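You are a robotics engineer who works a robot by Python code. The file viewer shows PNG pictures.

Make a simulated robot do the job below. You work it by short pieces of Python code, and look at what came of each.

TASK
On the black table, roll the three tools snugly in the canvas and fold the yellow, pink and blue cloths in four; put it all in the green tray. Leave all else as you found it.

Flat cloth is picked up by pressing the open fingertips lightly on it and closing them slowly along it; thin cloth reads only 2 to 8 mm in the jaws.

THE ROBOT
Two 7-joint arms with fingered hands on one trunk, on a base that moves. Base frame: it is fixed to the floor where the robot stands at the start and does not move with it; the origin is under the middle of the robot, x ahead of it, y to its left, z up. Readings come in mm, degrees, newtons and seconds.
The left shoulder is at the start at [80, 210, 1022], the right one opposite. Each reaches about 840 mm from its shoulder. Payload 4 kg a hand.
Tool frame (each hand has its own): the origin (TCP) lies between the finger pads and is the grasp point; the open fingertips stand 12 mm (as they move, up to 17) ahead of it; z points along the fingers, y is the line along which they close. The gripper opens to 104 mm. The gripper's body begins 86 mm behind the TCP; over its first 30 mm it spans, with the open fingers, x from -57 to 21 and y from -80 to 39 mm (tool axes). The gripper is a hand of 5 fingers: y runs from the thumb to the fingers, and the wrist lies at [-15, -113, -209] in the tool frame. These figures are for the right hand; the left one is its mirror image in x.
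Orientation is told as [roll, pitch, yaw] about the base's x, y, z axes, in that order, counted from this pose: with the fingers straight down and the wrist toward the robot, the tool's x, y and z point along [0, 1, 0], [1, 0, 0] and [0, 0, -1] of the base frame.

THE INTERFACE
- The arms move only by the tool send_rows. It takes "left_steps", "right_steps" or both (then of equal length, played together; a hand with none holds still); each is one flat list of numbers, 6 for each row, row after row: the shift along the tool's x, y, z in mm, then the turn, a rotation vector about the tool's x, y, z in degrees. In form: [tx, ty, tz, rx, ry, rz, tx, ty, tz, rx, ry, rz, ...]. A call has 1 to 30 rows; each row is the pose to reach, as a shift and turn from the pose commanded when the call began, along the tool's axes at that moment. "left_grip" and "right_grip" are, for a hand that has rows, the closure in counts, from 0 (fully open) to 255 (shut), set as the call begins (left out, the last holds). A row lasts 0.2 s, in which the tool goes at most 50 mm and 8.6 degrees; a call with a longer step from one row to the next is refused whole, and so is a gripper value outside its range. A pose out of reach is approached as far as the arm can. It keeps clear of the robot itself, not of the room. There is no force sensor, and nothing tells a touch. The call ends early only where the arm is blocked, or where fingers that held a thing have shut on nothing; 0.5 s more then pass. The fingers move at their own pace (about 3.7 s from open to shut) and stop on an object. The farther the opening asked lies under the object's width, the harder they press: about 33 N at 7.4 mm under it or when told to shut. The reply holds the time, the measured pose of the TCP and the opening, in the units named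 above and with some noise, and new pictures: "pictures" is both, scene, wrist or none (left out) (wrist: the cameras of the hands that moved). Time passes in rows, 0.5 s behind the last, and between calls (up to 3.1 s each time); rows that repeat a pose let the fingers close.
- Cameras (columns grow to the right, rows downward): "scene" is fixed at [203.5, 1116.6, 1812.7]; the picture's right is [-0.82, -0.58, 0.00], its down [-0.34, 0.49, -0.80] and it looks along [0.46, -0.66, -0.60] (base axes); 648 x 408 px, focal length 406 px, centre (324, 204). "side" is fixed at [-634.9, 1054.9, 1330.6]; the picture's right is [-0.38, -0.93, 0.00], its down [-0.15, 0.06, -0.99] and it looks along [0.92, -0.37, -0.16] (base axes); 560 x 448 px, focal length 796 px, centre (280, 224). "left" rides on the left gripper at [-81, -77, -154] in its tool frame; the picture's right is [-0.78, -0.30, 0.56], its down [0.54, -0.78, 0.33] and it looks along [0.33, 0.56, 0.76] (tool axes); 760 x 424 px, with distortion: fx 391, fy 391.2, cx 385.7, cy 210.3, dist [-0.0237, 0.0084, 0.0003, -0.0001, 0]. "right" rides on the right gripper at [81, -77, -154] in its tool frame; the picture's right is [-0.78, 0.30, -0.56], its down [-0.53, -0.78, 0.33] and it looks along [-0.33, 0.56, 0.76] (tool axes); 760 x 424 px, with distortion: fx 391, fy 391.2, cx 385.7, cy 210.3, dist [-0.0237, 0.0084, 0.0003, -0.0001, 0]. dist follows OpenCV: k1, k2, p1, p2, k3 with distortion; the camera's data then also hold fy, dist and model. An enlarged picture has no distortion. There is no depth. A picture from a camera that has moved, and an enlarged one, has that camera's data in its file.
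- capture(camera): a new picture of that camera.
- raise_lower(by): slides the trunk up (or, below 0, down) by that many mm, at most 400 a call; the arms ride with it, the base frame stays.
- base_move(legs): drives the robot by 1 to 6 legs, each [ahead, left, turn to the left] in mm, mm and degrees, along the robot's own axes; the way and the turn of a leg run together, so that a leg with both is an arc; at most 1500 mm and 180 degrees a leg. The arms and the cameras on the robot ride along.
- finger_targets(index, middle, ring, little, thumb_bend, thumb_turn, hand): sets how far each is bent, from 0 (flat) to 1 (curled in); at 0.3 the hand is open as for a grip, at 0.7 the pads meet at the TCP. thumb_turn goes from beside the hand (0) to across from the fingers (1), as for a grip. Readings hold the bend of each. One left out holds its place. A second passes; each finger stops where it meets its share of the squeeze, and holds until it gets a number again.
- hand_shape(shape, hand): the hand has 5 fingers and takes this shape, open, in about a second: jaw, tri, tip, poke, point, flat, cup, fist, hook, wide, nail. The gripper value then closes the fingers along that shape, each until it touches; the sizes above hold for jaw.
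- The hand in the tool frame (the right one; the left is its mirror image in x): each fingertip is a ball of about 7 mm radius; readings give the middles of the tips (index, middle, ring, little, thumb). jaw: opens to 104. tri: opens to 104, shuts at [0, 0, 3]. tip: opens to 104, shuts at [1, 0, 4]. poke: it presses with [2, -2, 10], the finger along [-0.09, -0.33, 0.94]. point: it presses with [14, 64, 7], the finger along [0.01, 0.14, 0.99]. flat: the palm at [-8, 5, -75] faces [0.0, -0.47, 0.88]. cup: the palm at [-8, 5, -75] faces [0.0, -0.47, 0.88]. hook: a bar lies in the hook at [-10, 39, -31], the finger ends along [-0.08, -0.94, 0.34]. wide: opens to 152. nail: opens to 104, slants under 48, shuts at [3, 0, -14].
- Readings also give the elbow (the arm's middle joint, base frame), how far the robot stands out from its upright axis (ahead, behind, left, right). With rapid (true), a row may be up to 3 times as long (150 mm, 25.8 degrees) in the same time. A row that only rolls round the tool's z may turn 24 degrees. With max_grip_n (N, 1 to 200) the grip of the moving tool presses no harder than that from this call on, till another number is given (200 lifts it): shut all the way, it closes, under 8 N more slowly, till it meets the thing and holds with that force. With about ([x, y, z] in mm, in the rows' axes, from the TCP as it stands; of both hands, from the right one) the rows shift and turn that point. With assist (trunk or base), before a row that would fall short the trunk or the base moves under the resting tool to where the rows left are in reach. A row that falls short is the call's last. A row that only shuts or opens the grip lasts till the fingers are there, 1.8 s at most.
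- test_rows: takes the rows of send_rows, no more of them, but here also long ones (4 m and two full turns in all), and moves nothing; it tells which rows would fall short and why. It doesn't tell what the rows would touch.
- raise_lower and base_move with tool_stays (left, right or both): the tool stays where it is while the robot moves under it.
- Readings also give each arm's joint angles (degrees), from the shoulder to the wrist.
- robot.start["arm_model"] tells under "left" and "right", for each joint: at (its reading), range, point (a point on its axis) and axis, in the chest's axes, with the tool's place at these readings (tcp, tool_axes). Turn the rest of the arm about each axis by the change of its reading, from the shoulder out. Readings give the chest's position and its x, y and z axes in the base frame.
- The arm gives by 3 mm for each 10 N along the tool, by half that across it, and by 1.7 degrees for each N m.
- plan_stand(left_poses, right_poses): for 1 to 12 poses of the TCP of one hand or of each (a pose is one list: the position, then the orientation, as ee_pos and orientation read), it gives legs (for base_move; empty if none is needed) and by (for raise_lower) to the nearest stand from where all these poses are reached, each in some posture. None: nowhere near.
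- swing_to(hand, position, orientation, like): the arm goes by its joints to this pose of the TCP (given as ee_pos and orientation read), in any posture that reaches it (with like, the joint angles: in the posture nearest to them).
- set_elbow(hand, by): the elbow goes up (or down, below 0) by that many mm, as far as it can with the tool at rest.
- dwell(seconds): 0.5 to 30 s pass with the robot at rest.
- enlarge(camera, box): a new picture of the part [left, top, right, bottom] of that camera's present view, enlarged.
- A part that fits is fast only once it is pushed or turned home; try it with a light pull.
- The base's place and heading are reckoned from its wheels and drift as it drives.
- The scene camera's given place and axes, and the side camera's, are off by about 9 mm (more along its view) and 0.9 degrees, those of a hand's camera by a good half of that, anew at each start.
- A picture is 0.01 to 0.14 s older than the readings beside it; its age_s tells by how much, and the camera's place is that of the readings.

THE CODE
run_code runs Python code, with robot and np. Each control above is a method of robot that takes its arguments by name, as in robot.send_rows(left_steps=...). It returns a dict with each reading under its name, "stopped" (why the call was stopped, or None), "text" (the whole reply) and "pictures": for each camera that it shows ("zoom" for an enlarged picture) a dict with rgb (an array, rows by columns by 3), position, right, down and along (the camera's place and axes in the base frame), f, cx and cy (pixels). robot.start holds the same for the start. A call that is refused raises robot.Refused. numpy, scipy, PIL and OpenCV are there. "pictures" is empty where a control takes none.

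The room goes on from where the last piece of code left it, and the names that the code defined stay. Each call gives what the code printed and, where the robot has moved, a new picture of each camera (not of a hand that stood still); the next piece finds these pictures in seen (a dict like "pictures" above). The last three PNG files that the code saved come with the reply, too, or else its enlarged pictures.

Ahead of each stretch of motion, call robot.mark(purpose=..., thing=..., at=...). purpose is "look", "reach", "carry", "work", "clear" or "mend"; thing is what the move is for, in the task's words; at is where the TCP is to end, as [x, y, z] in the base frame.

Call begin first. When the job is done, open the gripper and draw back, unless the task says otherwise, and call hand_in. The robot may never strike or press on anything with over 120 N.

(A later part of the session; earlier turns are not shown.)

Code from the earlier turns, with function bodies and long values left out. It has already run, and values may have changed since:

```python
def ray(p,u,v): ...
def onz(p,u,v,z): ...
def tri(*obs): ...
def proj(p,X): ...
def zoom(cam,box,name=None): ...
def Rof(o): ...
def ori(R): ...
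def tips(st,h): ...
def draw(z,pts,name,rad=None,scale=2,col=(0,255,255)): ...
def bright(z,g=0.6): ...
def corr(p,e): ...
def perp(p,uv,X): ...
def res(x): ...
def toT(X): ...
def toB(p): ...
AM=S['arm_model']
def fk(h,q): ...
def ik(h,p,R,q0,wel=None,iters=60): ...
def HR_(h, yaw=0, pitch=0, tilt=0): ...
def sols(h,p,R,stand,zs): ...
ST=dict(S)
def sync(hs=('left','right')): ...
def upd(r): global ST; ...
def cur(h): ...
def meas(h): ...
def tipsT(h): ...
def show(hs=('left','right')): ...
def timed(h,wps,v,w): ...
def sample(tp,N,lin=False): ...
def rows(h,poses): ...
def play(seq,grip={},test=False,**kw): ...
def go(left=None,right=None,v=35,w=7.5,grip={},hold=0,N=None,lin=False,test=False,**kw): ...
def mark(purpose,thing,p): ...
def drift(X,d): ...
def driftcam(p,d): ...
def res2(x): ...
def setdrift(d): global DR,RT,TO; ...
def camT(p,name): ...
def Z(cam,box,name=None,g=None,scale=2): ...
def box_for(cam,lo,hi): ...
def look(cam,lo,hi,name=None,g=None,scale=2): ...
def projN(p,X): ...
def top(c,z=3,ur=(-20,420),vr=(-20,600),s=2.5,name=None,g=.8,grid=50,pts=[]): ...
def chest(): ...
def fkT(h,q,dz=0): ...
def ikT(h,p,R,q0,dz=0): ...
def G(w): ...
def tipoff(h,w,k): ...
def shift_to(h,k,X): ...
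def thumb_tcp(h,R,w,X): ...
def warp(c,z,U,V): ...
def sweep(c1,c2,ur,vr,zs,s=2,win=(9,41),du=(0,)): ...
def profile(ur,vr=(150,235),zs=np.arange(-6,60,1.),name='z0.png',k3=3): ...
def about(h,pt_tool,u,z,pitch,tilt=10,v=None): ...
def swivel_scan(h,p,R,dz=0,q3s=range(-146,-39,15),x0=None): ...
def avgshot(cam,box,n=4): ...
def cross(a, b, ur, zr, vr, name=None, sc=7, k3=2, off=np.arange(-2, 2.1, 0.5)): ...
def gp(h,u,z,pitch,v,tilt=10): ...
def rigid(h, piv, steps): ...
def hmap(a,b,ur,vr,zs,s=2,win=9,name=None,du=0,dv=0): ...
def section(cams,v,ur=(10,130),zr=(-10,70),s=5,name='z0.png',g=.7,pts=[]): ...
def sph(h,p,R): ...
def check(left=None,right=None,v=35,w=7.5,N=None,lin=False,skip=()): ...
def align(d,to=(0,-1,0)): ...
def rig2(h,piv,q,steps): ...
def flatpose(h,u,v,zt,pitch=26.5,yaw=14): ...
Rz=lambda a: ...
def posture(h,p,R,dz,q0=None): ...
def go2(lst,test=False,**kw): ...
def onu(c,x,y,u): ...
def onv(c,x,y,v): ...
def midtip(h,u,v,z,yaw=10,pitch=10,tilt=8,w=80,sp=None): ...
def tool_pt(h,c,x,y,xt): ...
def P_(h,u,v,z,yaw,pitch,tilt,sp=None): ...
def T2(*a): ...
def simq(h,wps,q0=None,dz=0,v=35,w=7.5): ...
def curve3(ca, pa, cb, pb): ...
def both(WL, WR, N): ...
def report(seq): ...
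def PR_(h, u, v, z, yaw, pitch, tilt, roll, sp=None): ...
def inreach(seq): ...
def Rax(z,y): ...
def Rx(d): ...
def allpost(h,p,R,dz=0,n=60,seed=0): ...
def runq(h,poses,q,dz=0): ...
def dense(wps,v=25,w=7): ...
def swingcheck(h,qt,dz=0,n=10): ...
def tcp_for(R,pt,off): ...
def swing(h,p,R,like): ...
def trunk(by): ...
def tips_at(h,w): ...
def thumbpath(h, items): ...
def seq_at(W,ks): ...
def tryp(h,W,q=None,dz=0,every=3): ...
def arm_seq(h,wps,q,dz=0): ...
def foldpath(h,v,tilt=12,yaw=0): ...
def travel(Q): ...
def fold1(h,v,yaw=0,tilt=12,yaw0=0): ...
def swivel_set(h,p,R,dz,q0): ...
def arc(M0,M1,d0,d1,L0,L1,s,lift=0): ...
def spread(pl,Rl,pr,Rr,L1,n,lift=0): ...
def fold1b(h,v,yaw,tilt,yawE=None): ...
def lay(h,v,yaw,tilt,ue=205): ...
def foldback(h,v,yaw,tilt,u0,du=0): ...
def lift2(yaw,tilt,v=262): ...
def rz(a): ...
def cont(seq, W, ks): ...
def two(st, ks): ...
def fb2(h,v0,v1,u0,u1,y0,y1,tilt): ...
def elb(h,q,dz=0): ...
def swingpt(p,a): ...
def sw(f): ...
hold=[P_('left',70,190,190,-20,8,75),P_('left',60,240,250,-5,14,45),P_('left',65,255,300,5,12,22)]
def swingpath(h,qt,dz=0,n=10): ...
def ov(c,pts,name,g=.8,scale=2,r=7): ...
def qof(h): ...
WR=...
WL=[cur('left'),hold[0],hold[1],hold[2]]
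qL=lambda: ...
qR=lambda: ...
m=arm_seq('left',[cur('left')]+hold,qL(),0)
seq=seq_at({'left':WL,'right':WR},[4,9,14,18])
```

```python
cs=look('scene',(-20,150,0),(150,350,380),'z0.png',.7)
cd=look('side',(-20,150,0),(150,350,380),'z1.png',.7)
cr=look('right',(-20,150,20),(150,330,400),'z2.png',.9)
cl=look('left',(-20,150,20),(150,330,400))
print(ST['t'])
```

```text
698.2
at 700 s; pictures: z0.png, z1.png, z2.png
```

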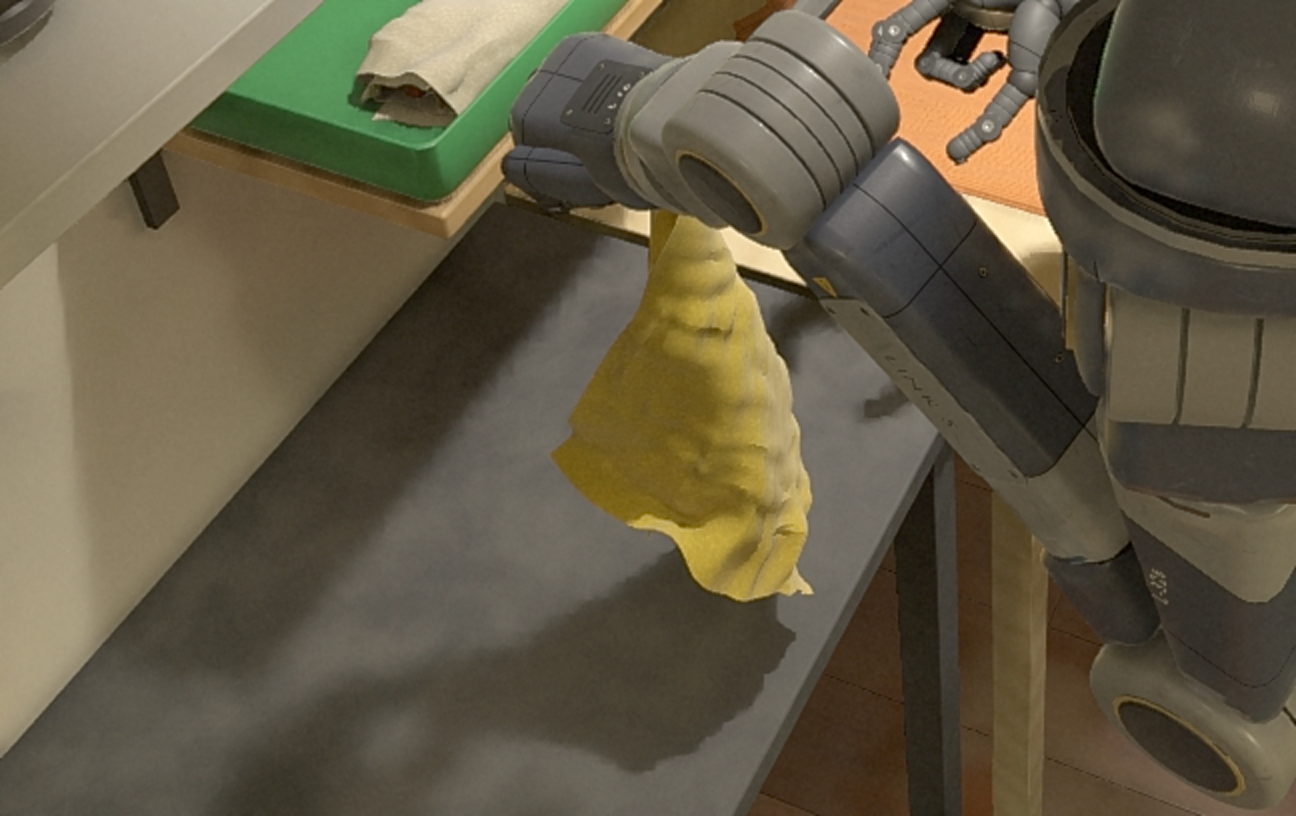

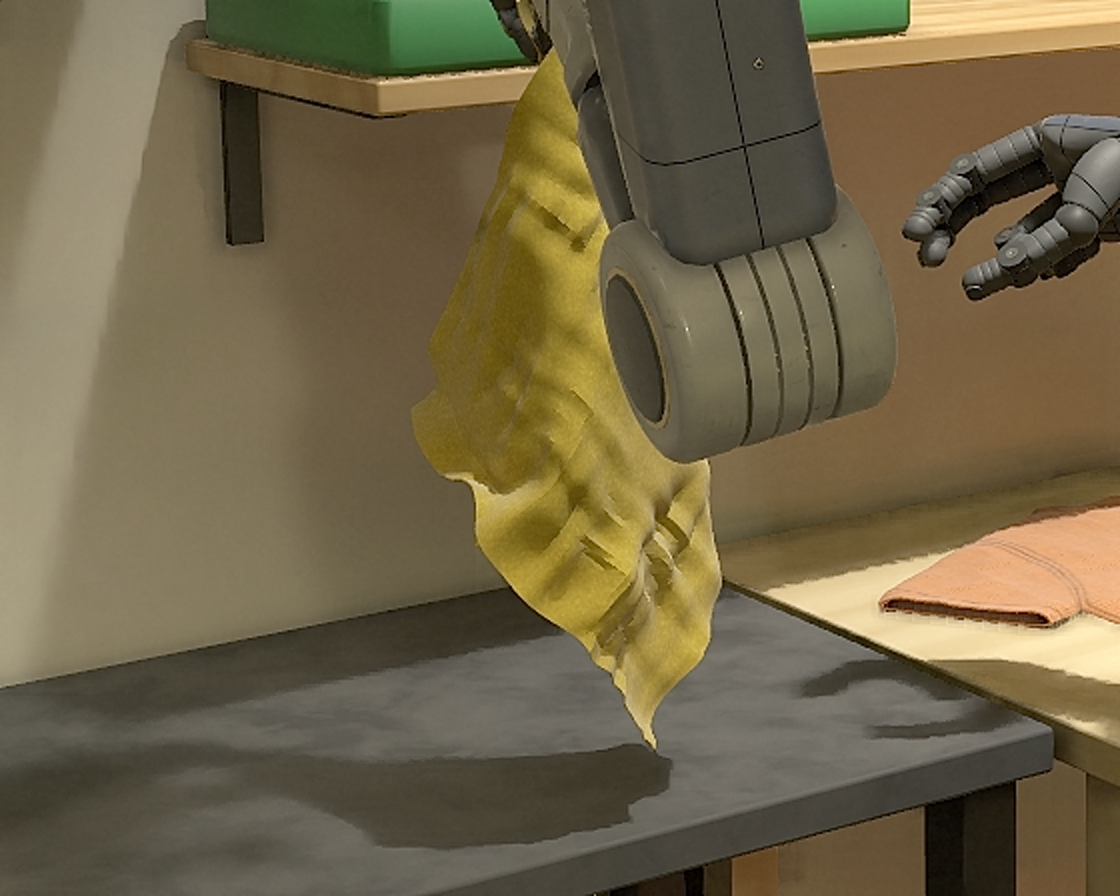

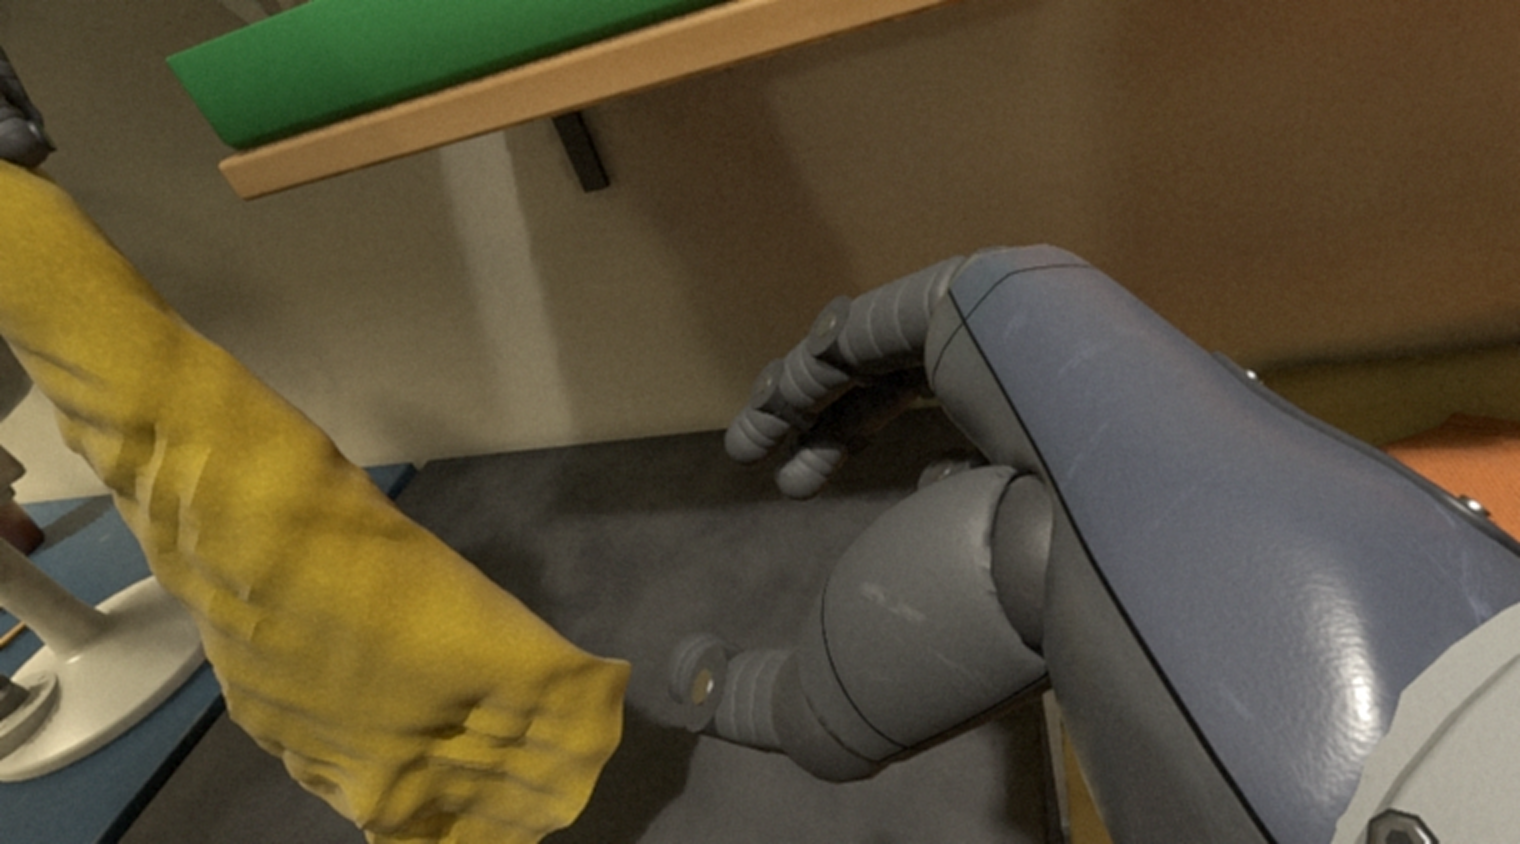

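```python
print(T2((cs,812,592),(cd,655,745)),T2((cs,553,455),(cd,412,408)),T2((cs,570,425),(cd,430,350)),T2((cs,628,523),(cd,440,473)))
print(T2((cr,627,660),(cd,710,465)),T2((cr,627,660),(cl,910,697)))
cs2=look('scene',(10,230,40),(110,330,270),'z0.png',.6)
cd2=look('side',(10,230,40),(110,330,270),'z1.png',.6)
cl2=Z('left',[300,230,600,424],'z2.png',.9,2)
```

```text
(array([  7.6, 236.5,  38.7]), [0.3, 0.3]) (array([118.3, 303.7, 192.6]), [0.4, 0.4]) (array([103.3, 301.7, 223.3]), [0.7, 0.7]) (array([ 68.9, 314.1, 172.1]), [0.6, 0.6])
(array([ 68.1, 158.8, 146. ]), [8.0, 8.0]) (array([ 79.4, 169.5, 120.1]), [1.1, 1.1])
at 700 s; pictures: z0.png, z1.png, z2.png
```

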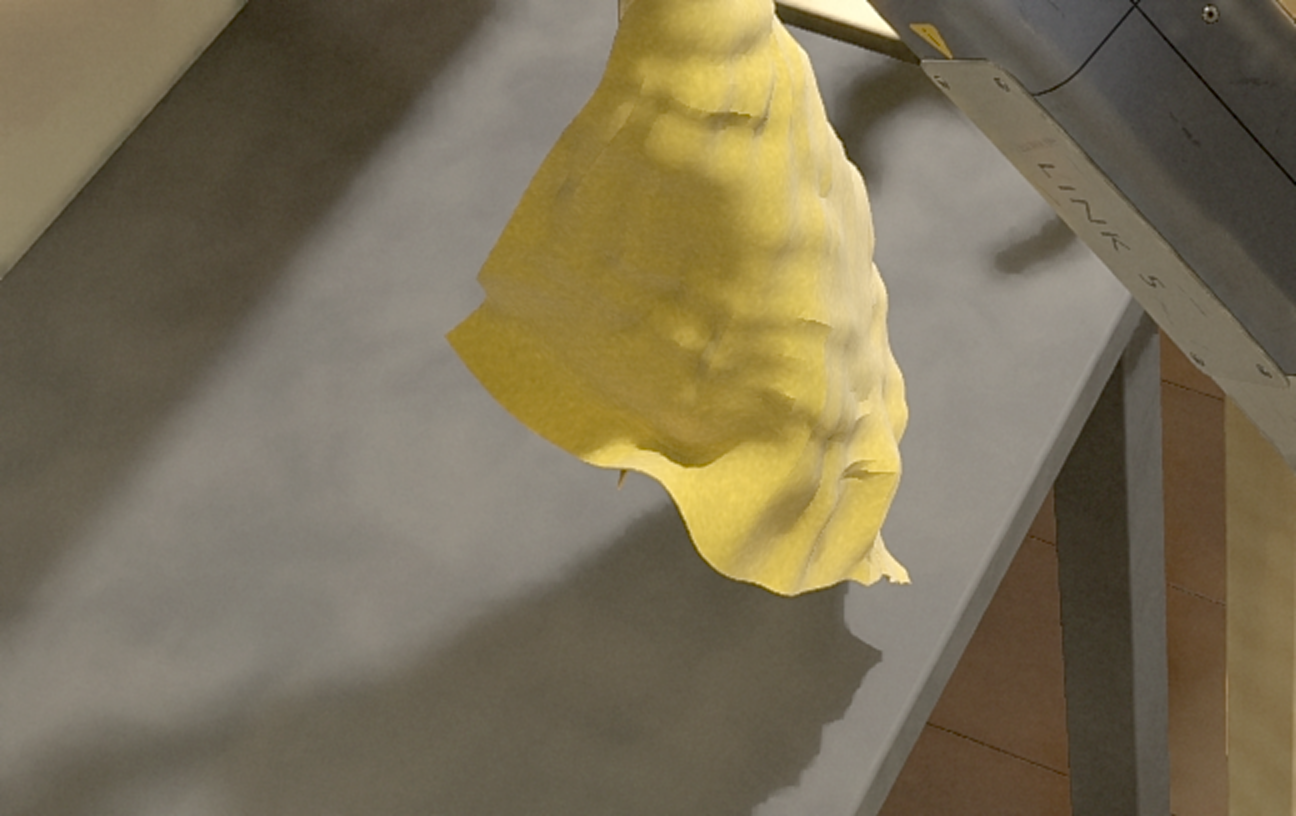

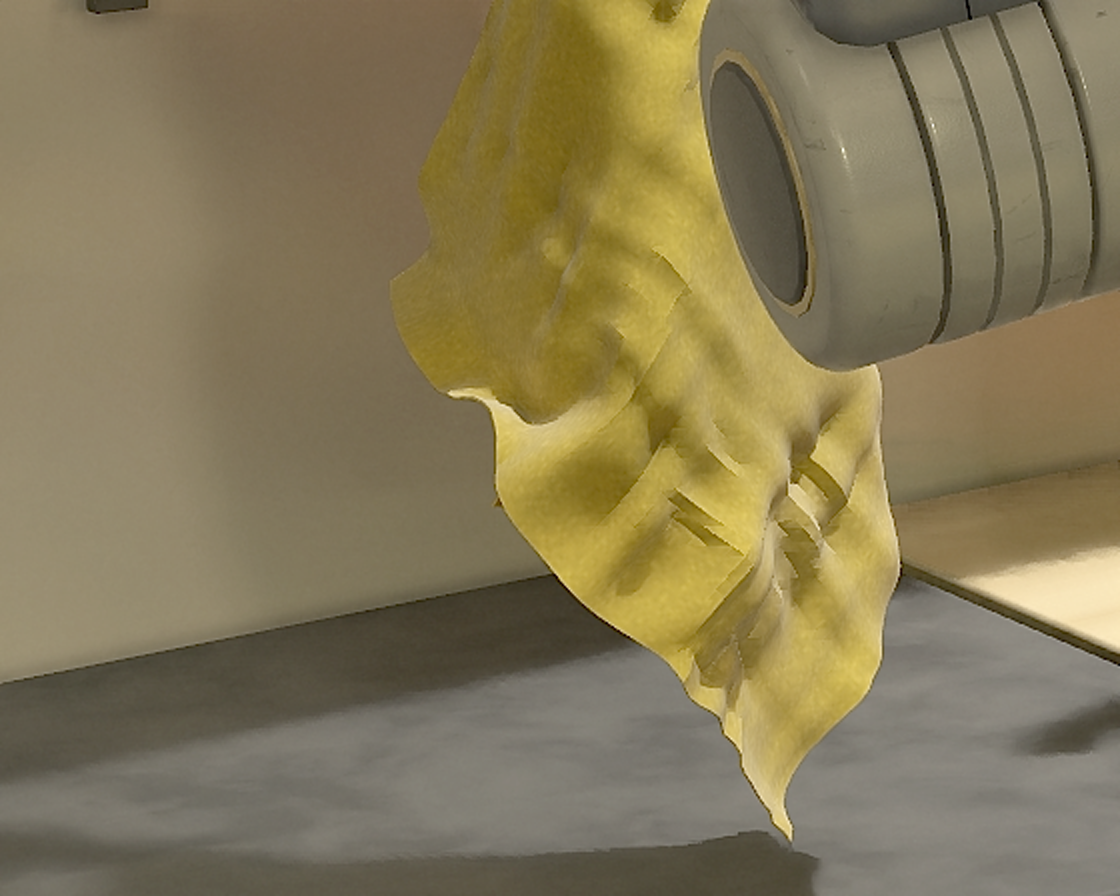

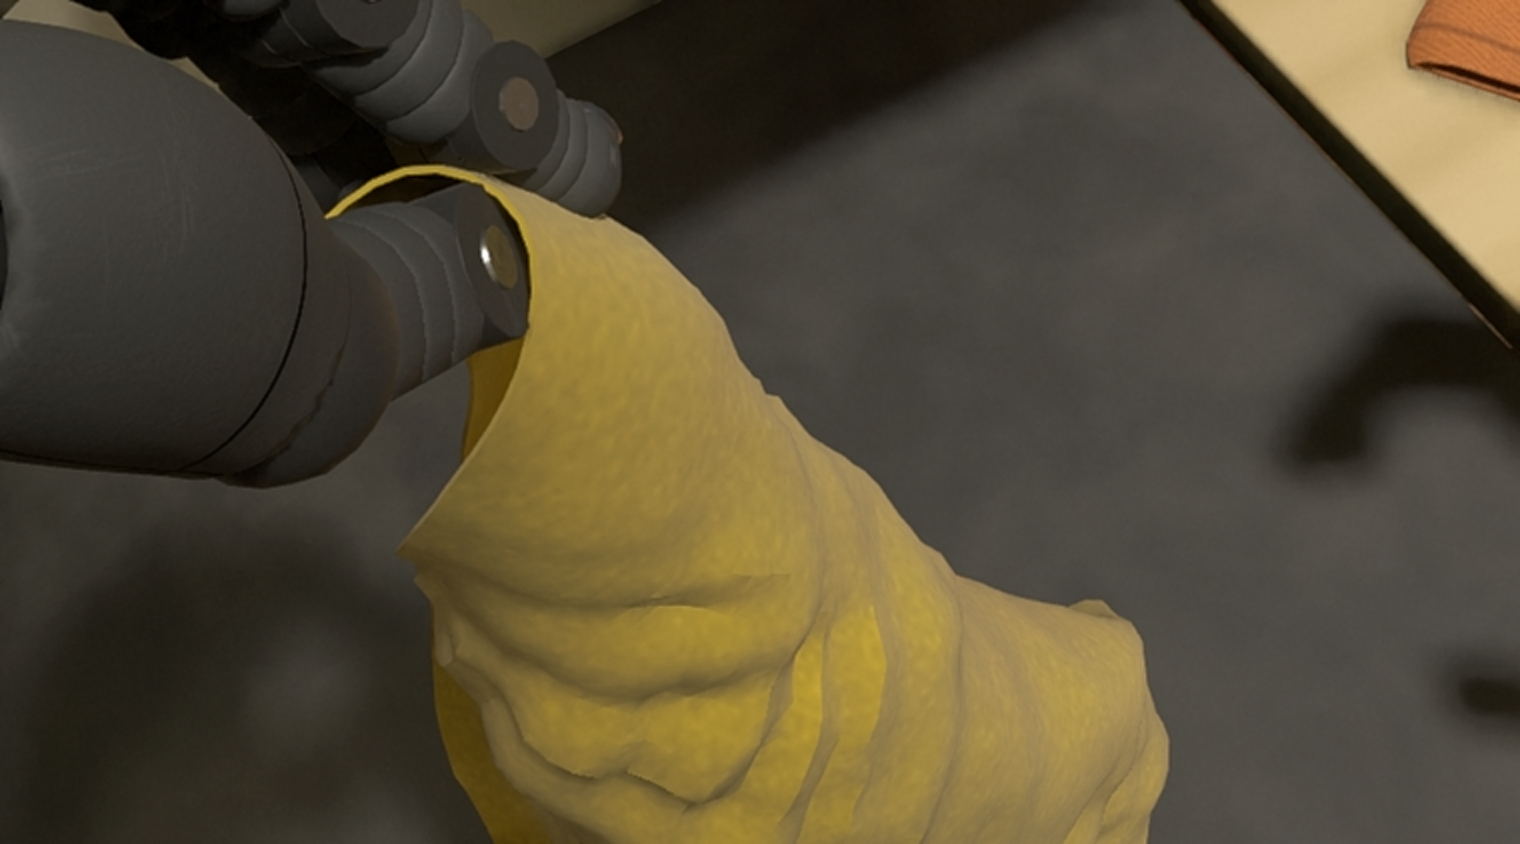

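```python
print('hidden tip',T2((cs2,621,487),(cd2,497,505)))
print('A',T2((cs2,446,335),(cd2,392,283)),'B',T2((cs2,478,277),(cd2,419,183)),'notch',T2((cs2,486,297),(cd2,430,250)))
low=curve3(cs2,[(470,370),(520,420),(585,462),(640,468),(675,505),(700,555),(740,580),(790,595),(850,580),(908,580)],cd2,[(392,283),(395,325),(420,370),(448,395),(485,400),(497,440),(497,490),(530,545),(580,598),(640,640),(680,675),(720,725),(750,790),(792,840)])
for e in low: print(e)
P=np.array([[118,304,193]]+[e[:3] for e in low]);print(np.linalg.norm(np.diff(P,axis=0),axis=1).sum())
cr2=Z('right',[0,60,380,424],'z0.png',.9,2)
cs3=look('scene',(30,230,230),(110,310,400),'z1.png',.6)
cd3=look('side',(30,230,230),(110,310,400),'z2.png',.6)
```

```text
hidden tip (array([ 71.3, 295.7, 133.1]), [0.1, 0.1])
A (array([121. , 302.5, 191. ]), [0.2, 0.2]) B (array([105.5, 300.7, 223.7]), [0.1, 0.1]) notch (array([111.6, 293.5, 201.8]), [1.0, 1.0])
[109.7, 307.8, 186.4, 0.0]
[83.3, 320.7, 191.8, 0.0]
[67.4, 315.0, 172.4, 0.1]
[57.0, 303.2, 159.7, 0.0]
[32.9, 320.6, 177.0, 0.0]
[14.6, 336.6, 184.2, 0.1]
[-1.6, 341.8, 188.1, 0.0]
[7.7, 305.5, 125.1, 0.1]
[2.0, 280.7, 101.7, 0.1]
[7.4, 237.6, 39.3, 0.0]
348.1806943995093
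at 700 s; pictures: z0.png, z1.png, z2.png
```

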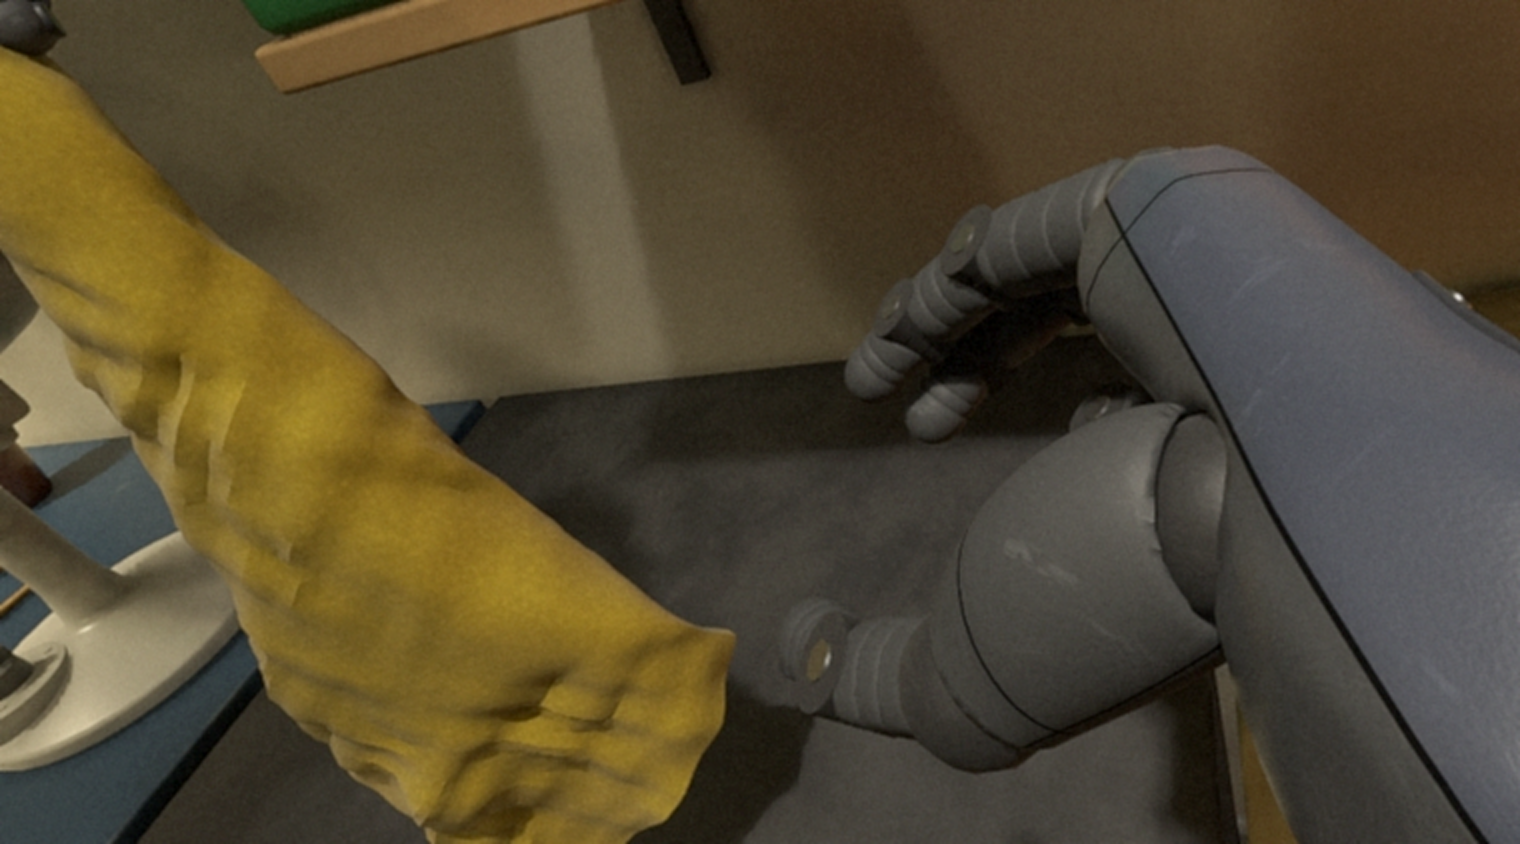

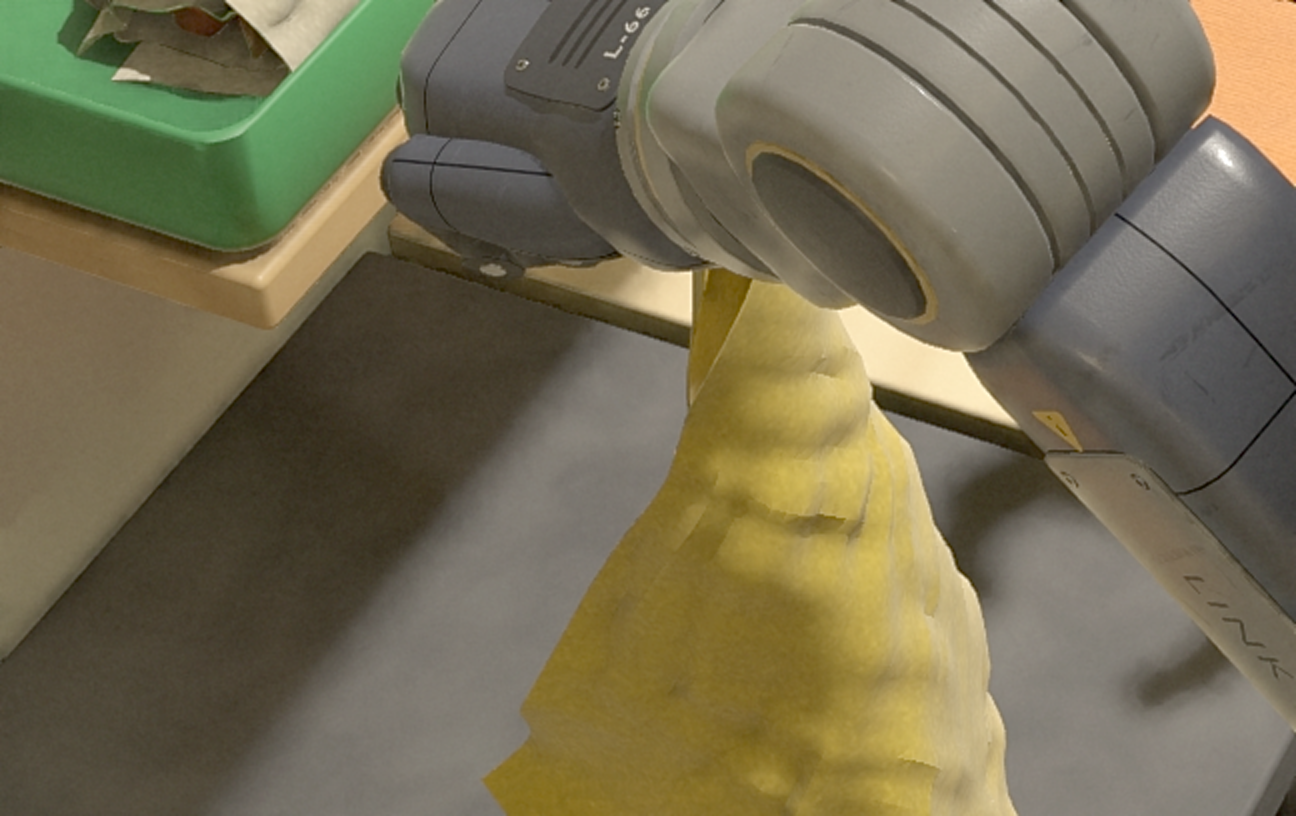

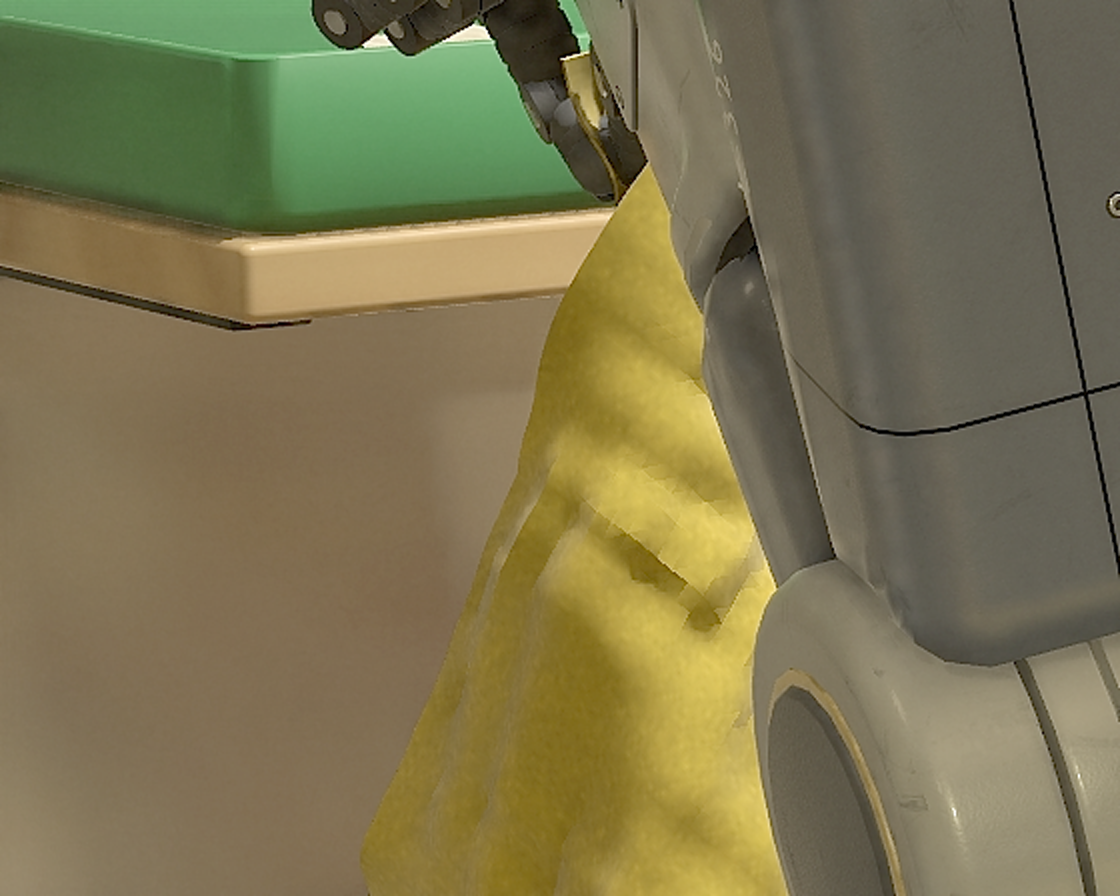

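```python
for (u,v,z,yaw,pit,tilt) in [(65,270,385,-15,10,-35),(65,300,385,0,10,-35),(70,320,385,0,14,-40),(70,330,385,-20,14,-35),(80,340,385,10,14,-40)]:
    w=[P_('left',u,v,z,yaw,pit,tilt)]
    m=arm_seq('left',[cur('left')]+w,qL(),0);print((u,v,z,yaw,pit,tilt),m[:2],elb('left',m[2][-1]).round() if 'elb' in globals() else '')
    check(left=w)
```

```text
(65, 270, 385, -15, 10, -35) ((10, np.float64(0.0), 217, 11), array([ -75.,   35.,   30.,   98.,  -81., -105.,   13.])) [-234.  258.  348.]
rows 9 {}
(65, 300, 385, 0, 10, -35) ((14, np.float64(0.0), 218, 10), array([-77.,  24.,  33., 113., -69., -97.,   1.])) [-252.  303.  324.]
rows 8 {}
(70, 320, 385, 0, 14, -40) ((14, np.float64(0.0), 215, 9), array([-79.,  20.,  34., 114., -73., -94.,   3.])) [-260.  324.  316.]
rows 9 {}
(70, 330, 385, -20, 14, -35) ((13, np.float64(0.0), 218, 11), array([ -73.,   29.,   34.,  104.,  -82., -101.,   13.])) [-238.  282.  334.]
rows 9 {}
(80, 340, 385, 10, 14, -40) ((14, np.float64(0.0), 217, 8), array([-78.,  13.,  38., 122., -60., -87.,  -5.])) [-268.  359.  308.]
rows 9 {}
at 700 s; pictures: none, as the robot has not moved
```

```python
wl=[P_('left',70,335,388,-8,14,-42)];wr=[P_('right',0,95,215,-15,12,68)]
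seq=seq_at({'left':wl,'right':wr},[11]);report(seq);print(inreach(seq))
mark('mend','yellow cloth: let the wrapped wing unwind',wl[0][0])
play(seq);show()
cs=look('scene',(-20,220,0),(150,420,380),'z0.png',.7)
cd=look('side',(-20,220,0),(150,420,380),'z1.png',.7)
cr=look('right',(-20,220,20),(150,420,400),'z2.png',.9)
```

```text
rows 11 span 251 304 {}
True
left t 702.7 pos [ 70.  333.8 388.2] err [-0.  -1.2  0.2] rot err [-0.   0.2  0.3] open 0.0 elbow [-249.  306.  321.] q [-75.  24.  33. 109. -80. -98.   5.]
right t 702.7 pos [  1.5  94.5 214.8] err [ 1.5 -0.5 -0.2] rot err [ 0.1  0.2 -0.2] open 43.0 elbow [-441.   18.  360.] q [  7. -33.  10.  98. 104. -51. -47.]
at 704 s; pictures: scene, right, left, side, z0.png, z1.png, z2.png
```

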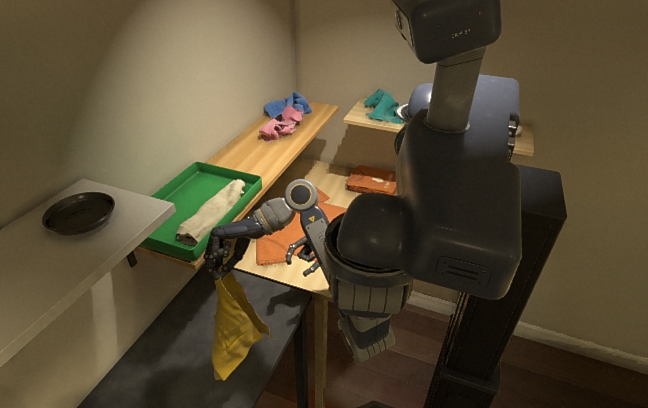

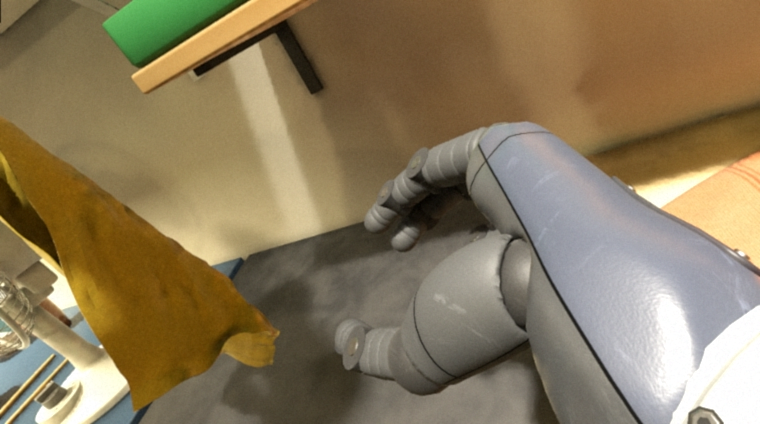

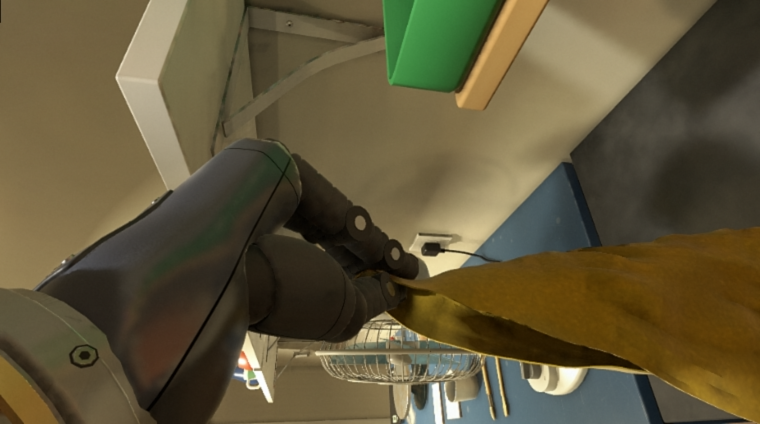

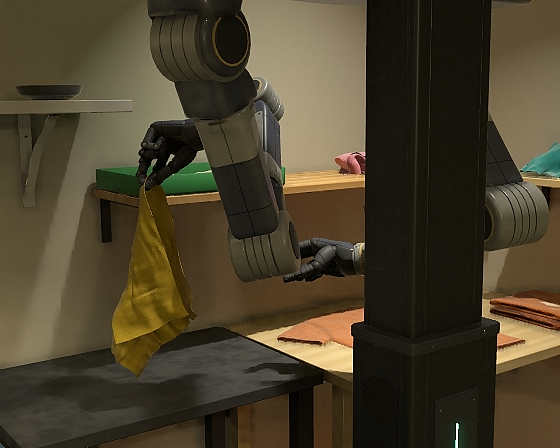

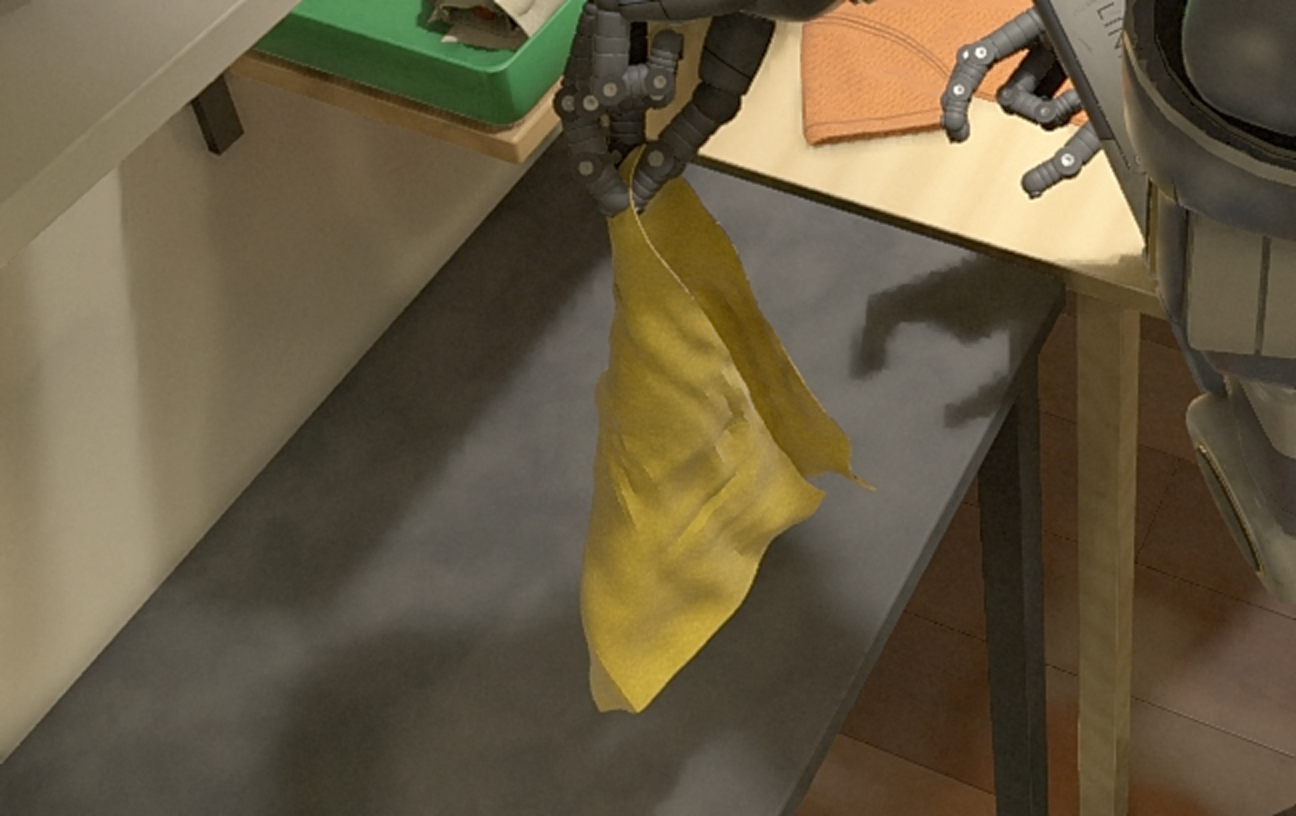

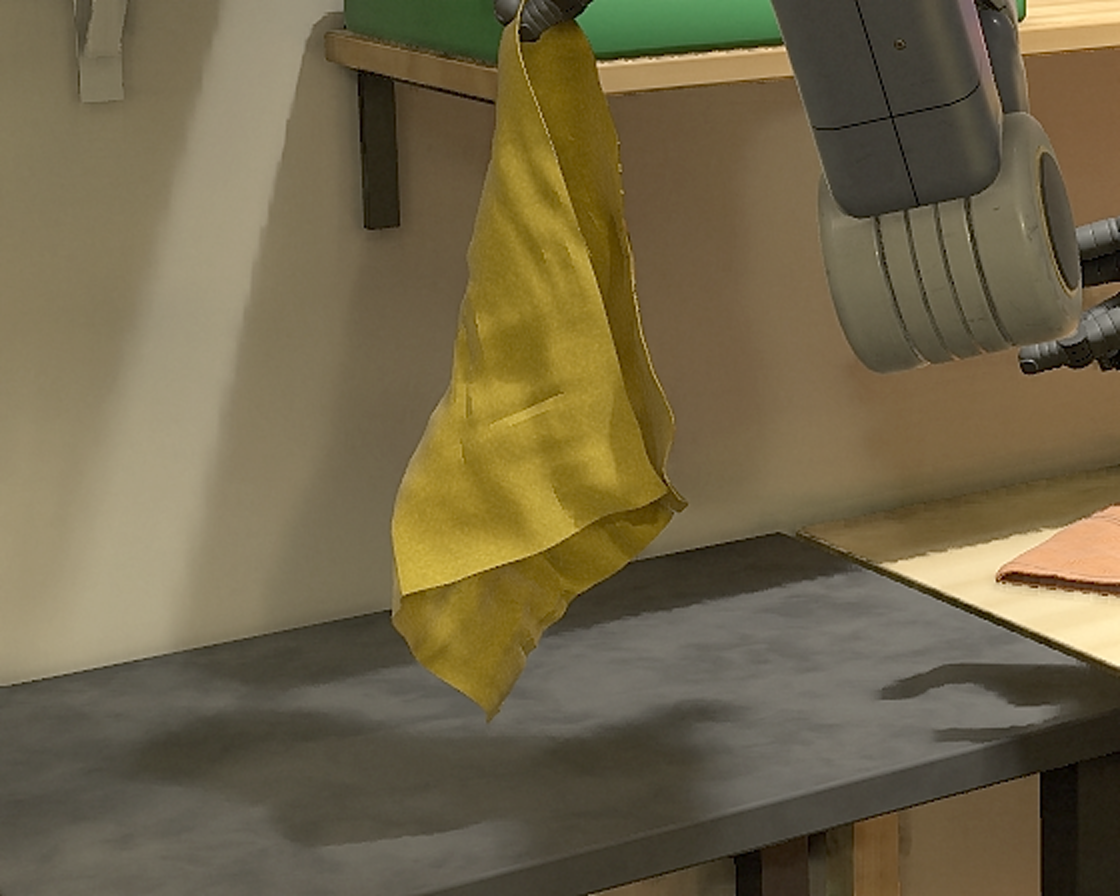

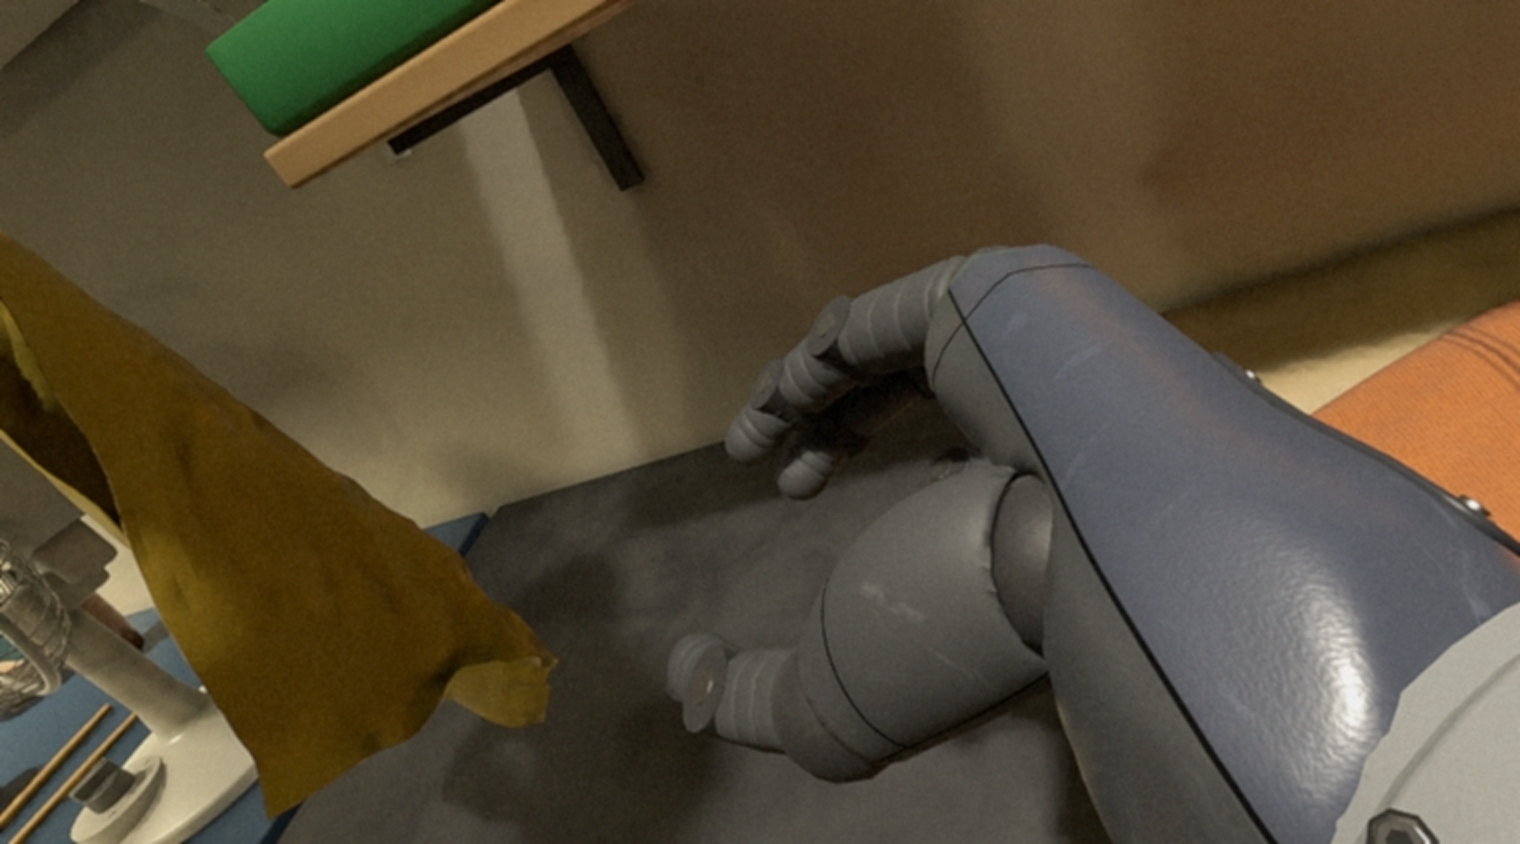

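```python
cs=look('scene',(-50,240,110),(60,350,230),'z0.png',.6)
cd=look('side',(-50,240,110),(60,350,230),'z1.png',.6)
cr=Z('right',[0,200,300,424],'z2.png',.7,2)
```

```text
at 707 s; pictures: z0.png, z1.png, z2.png
```

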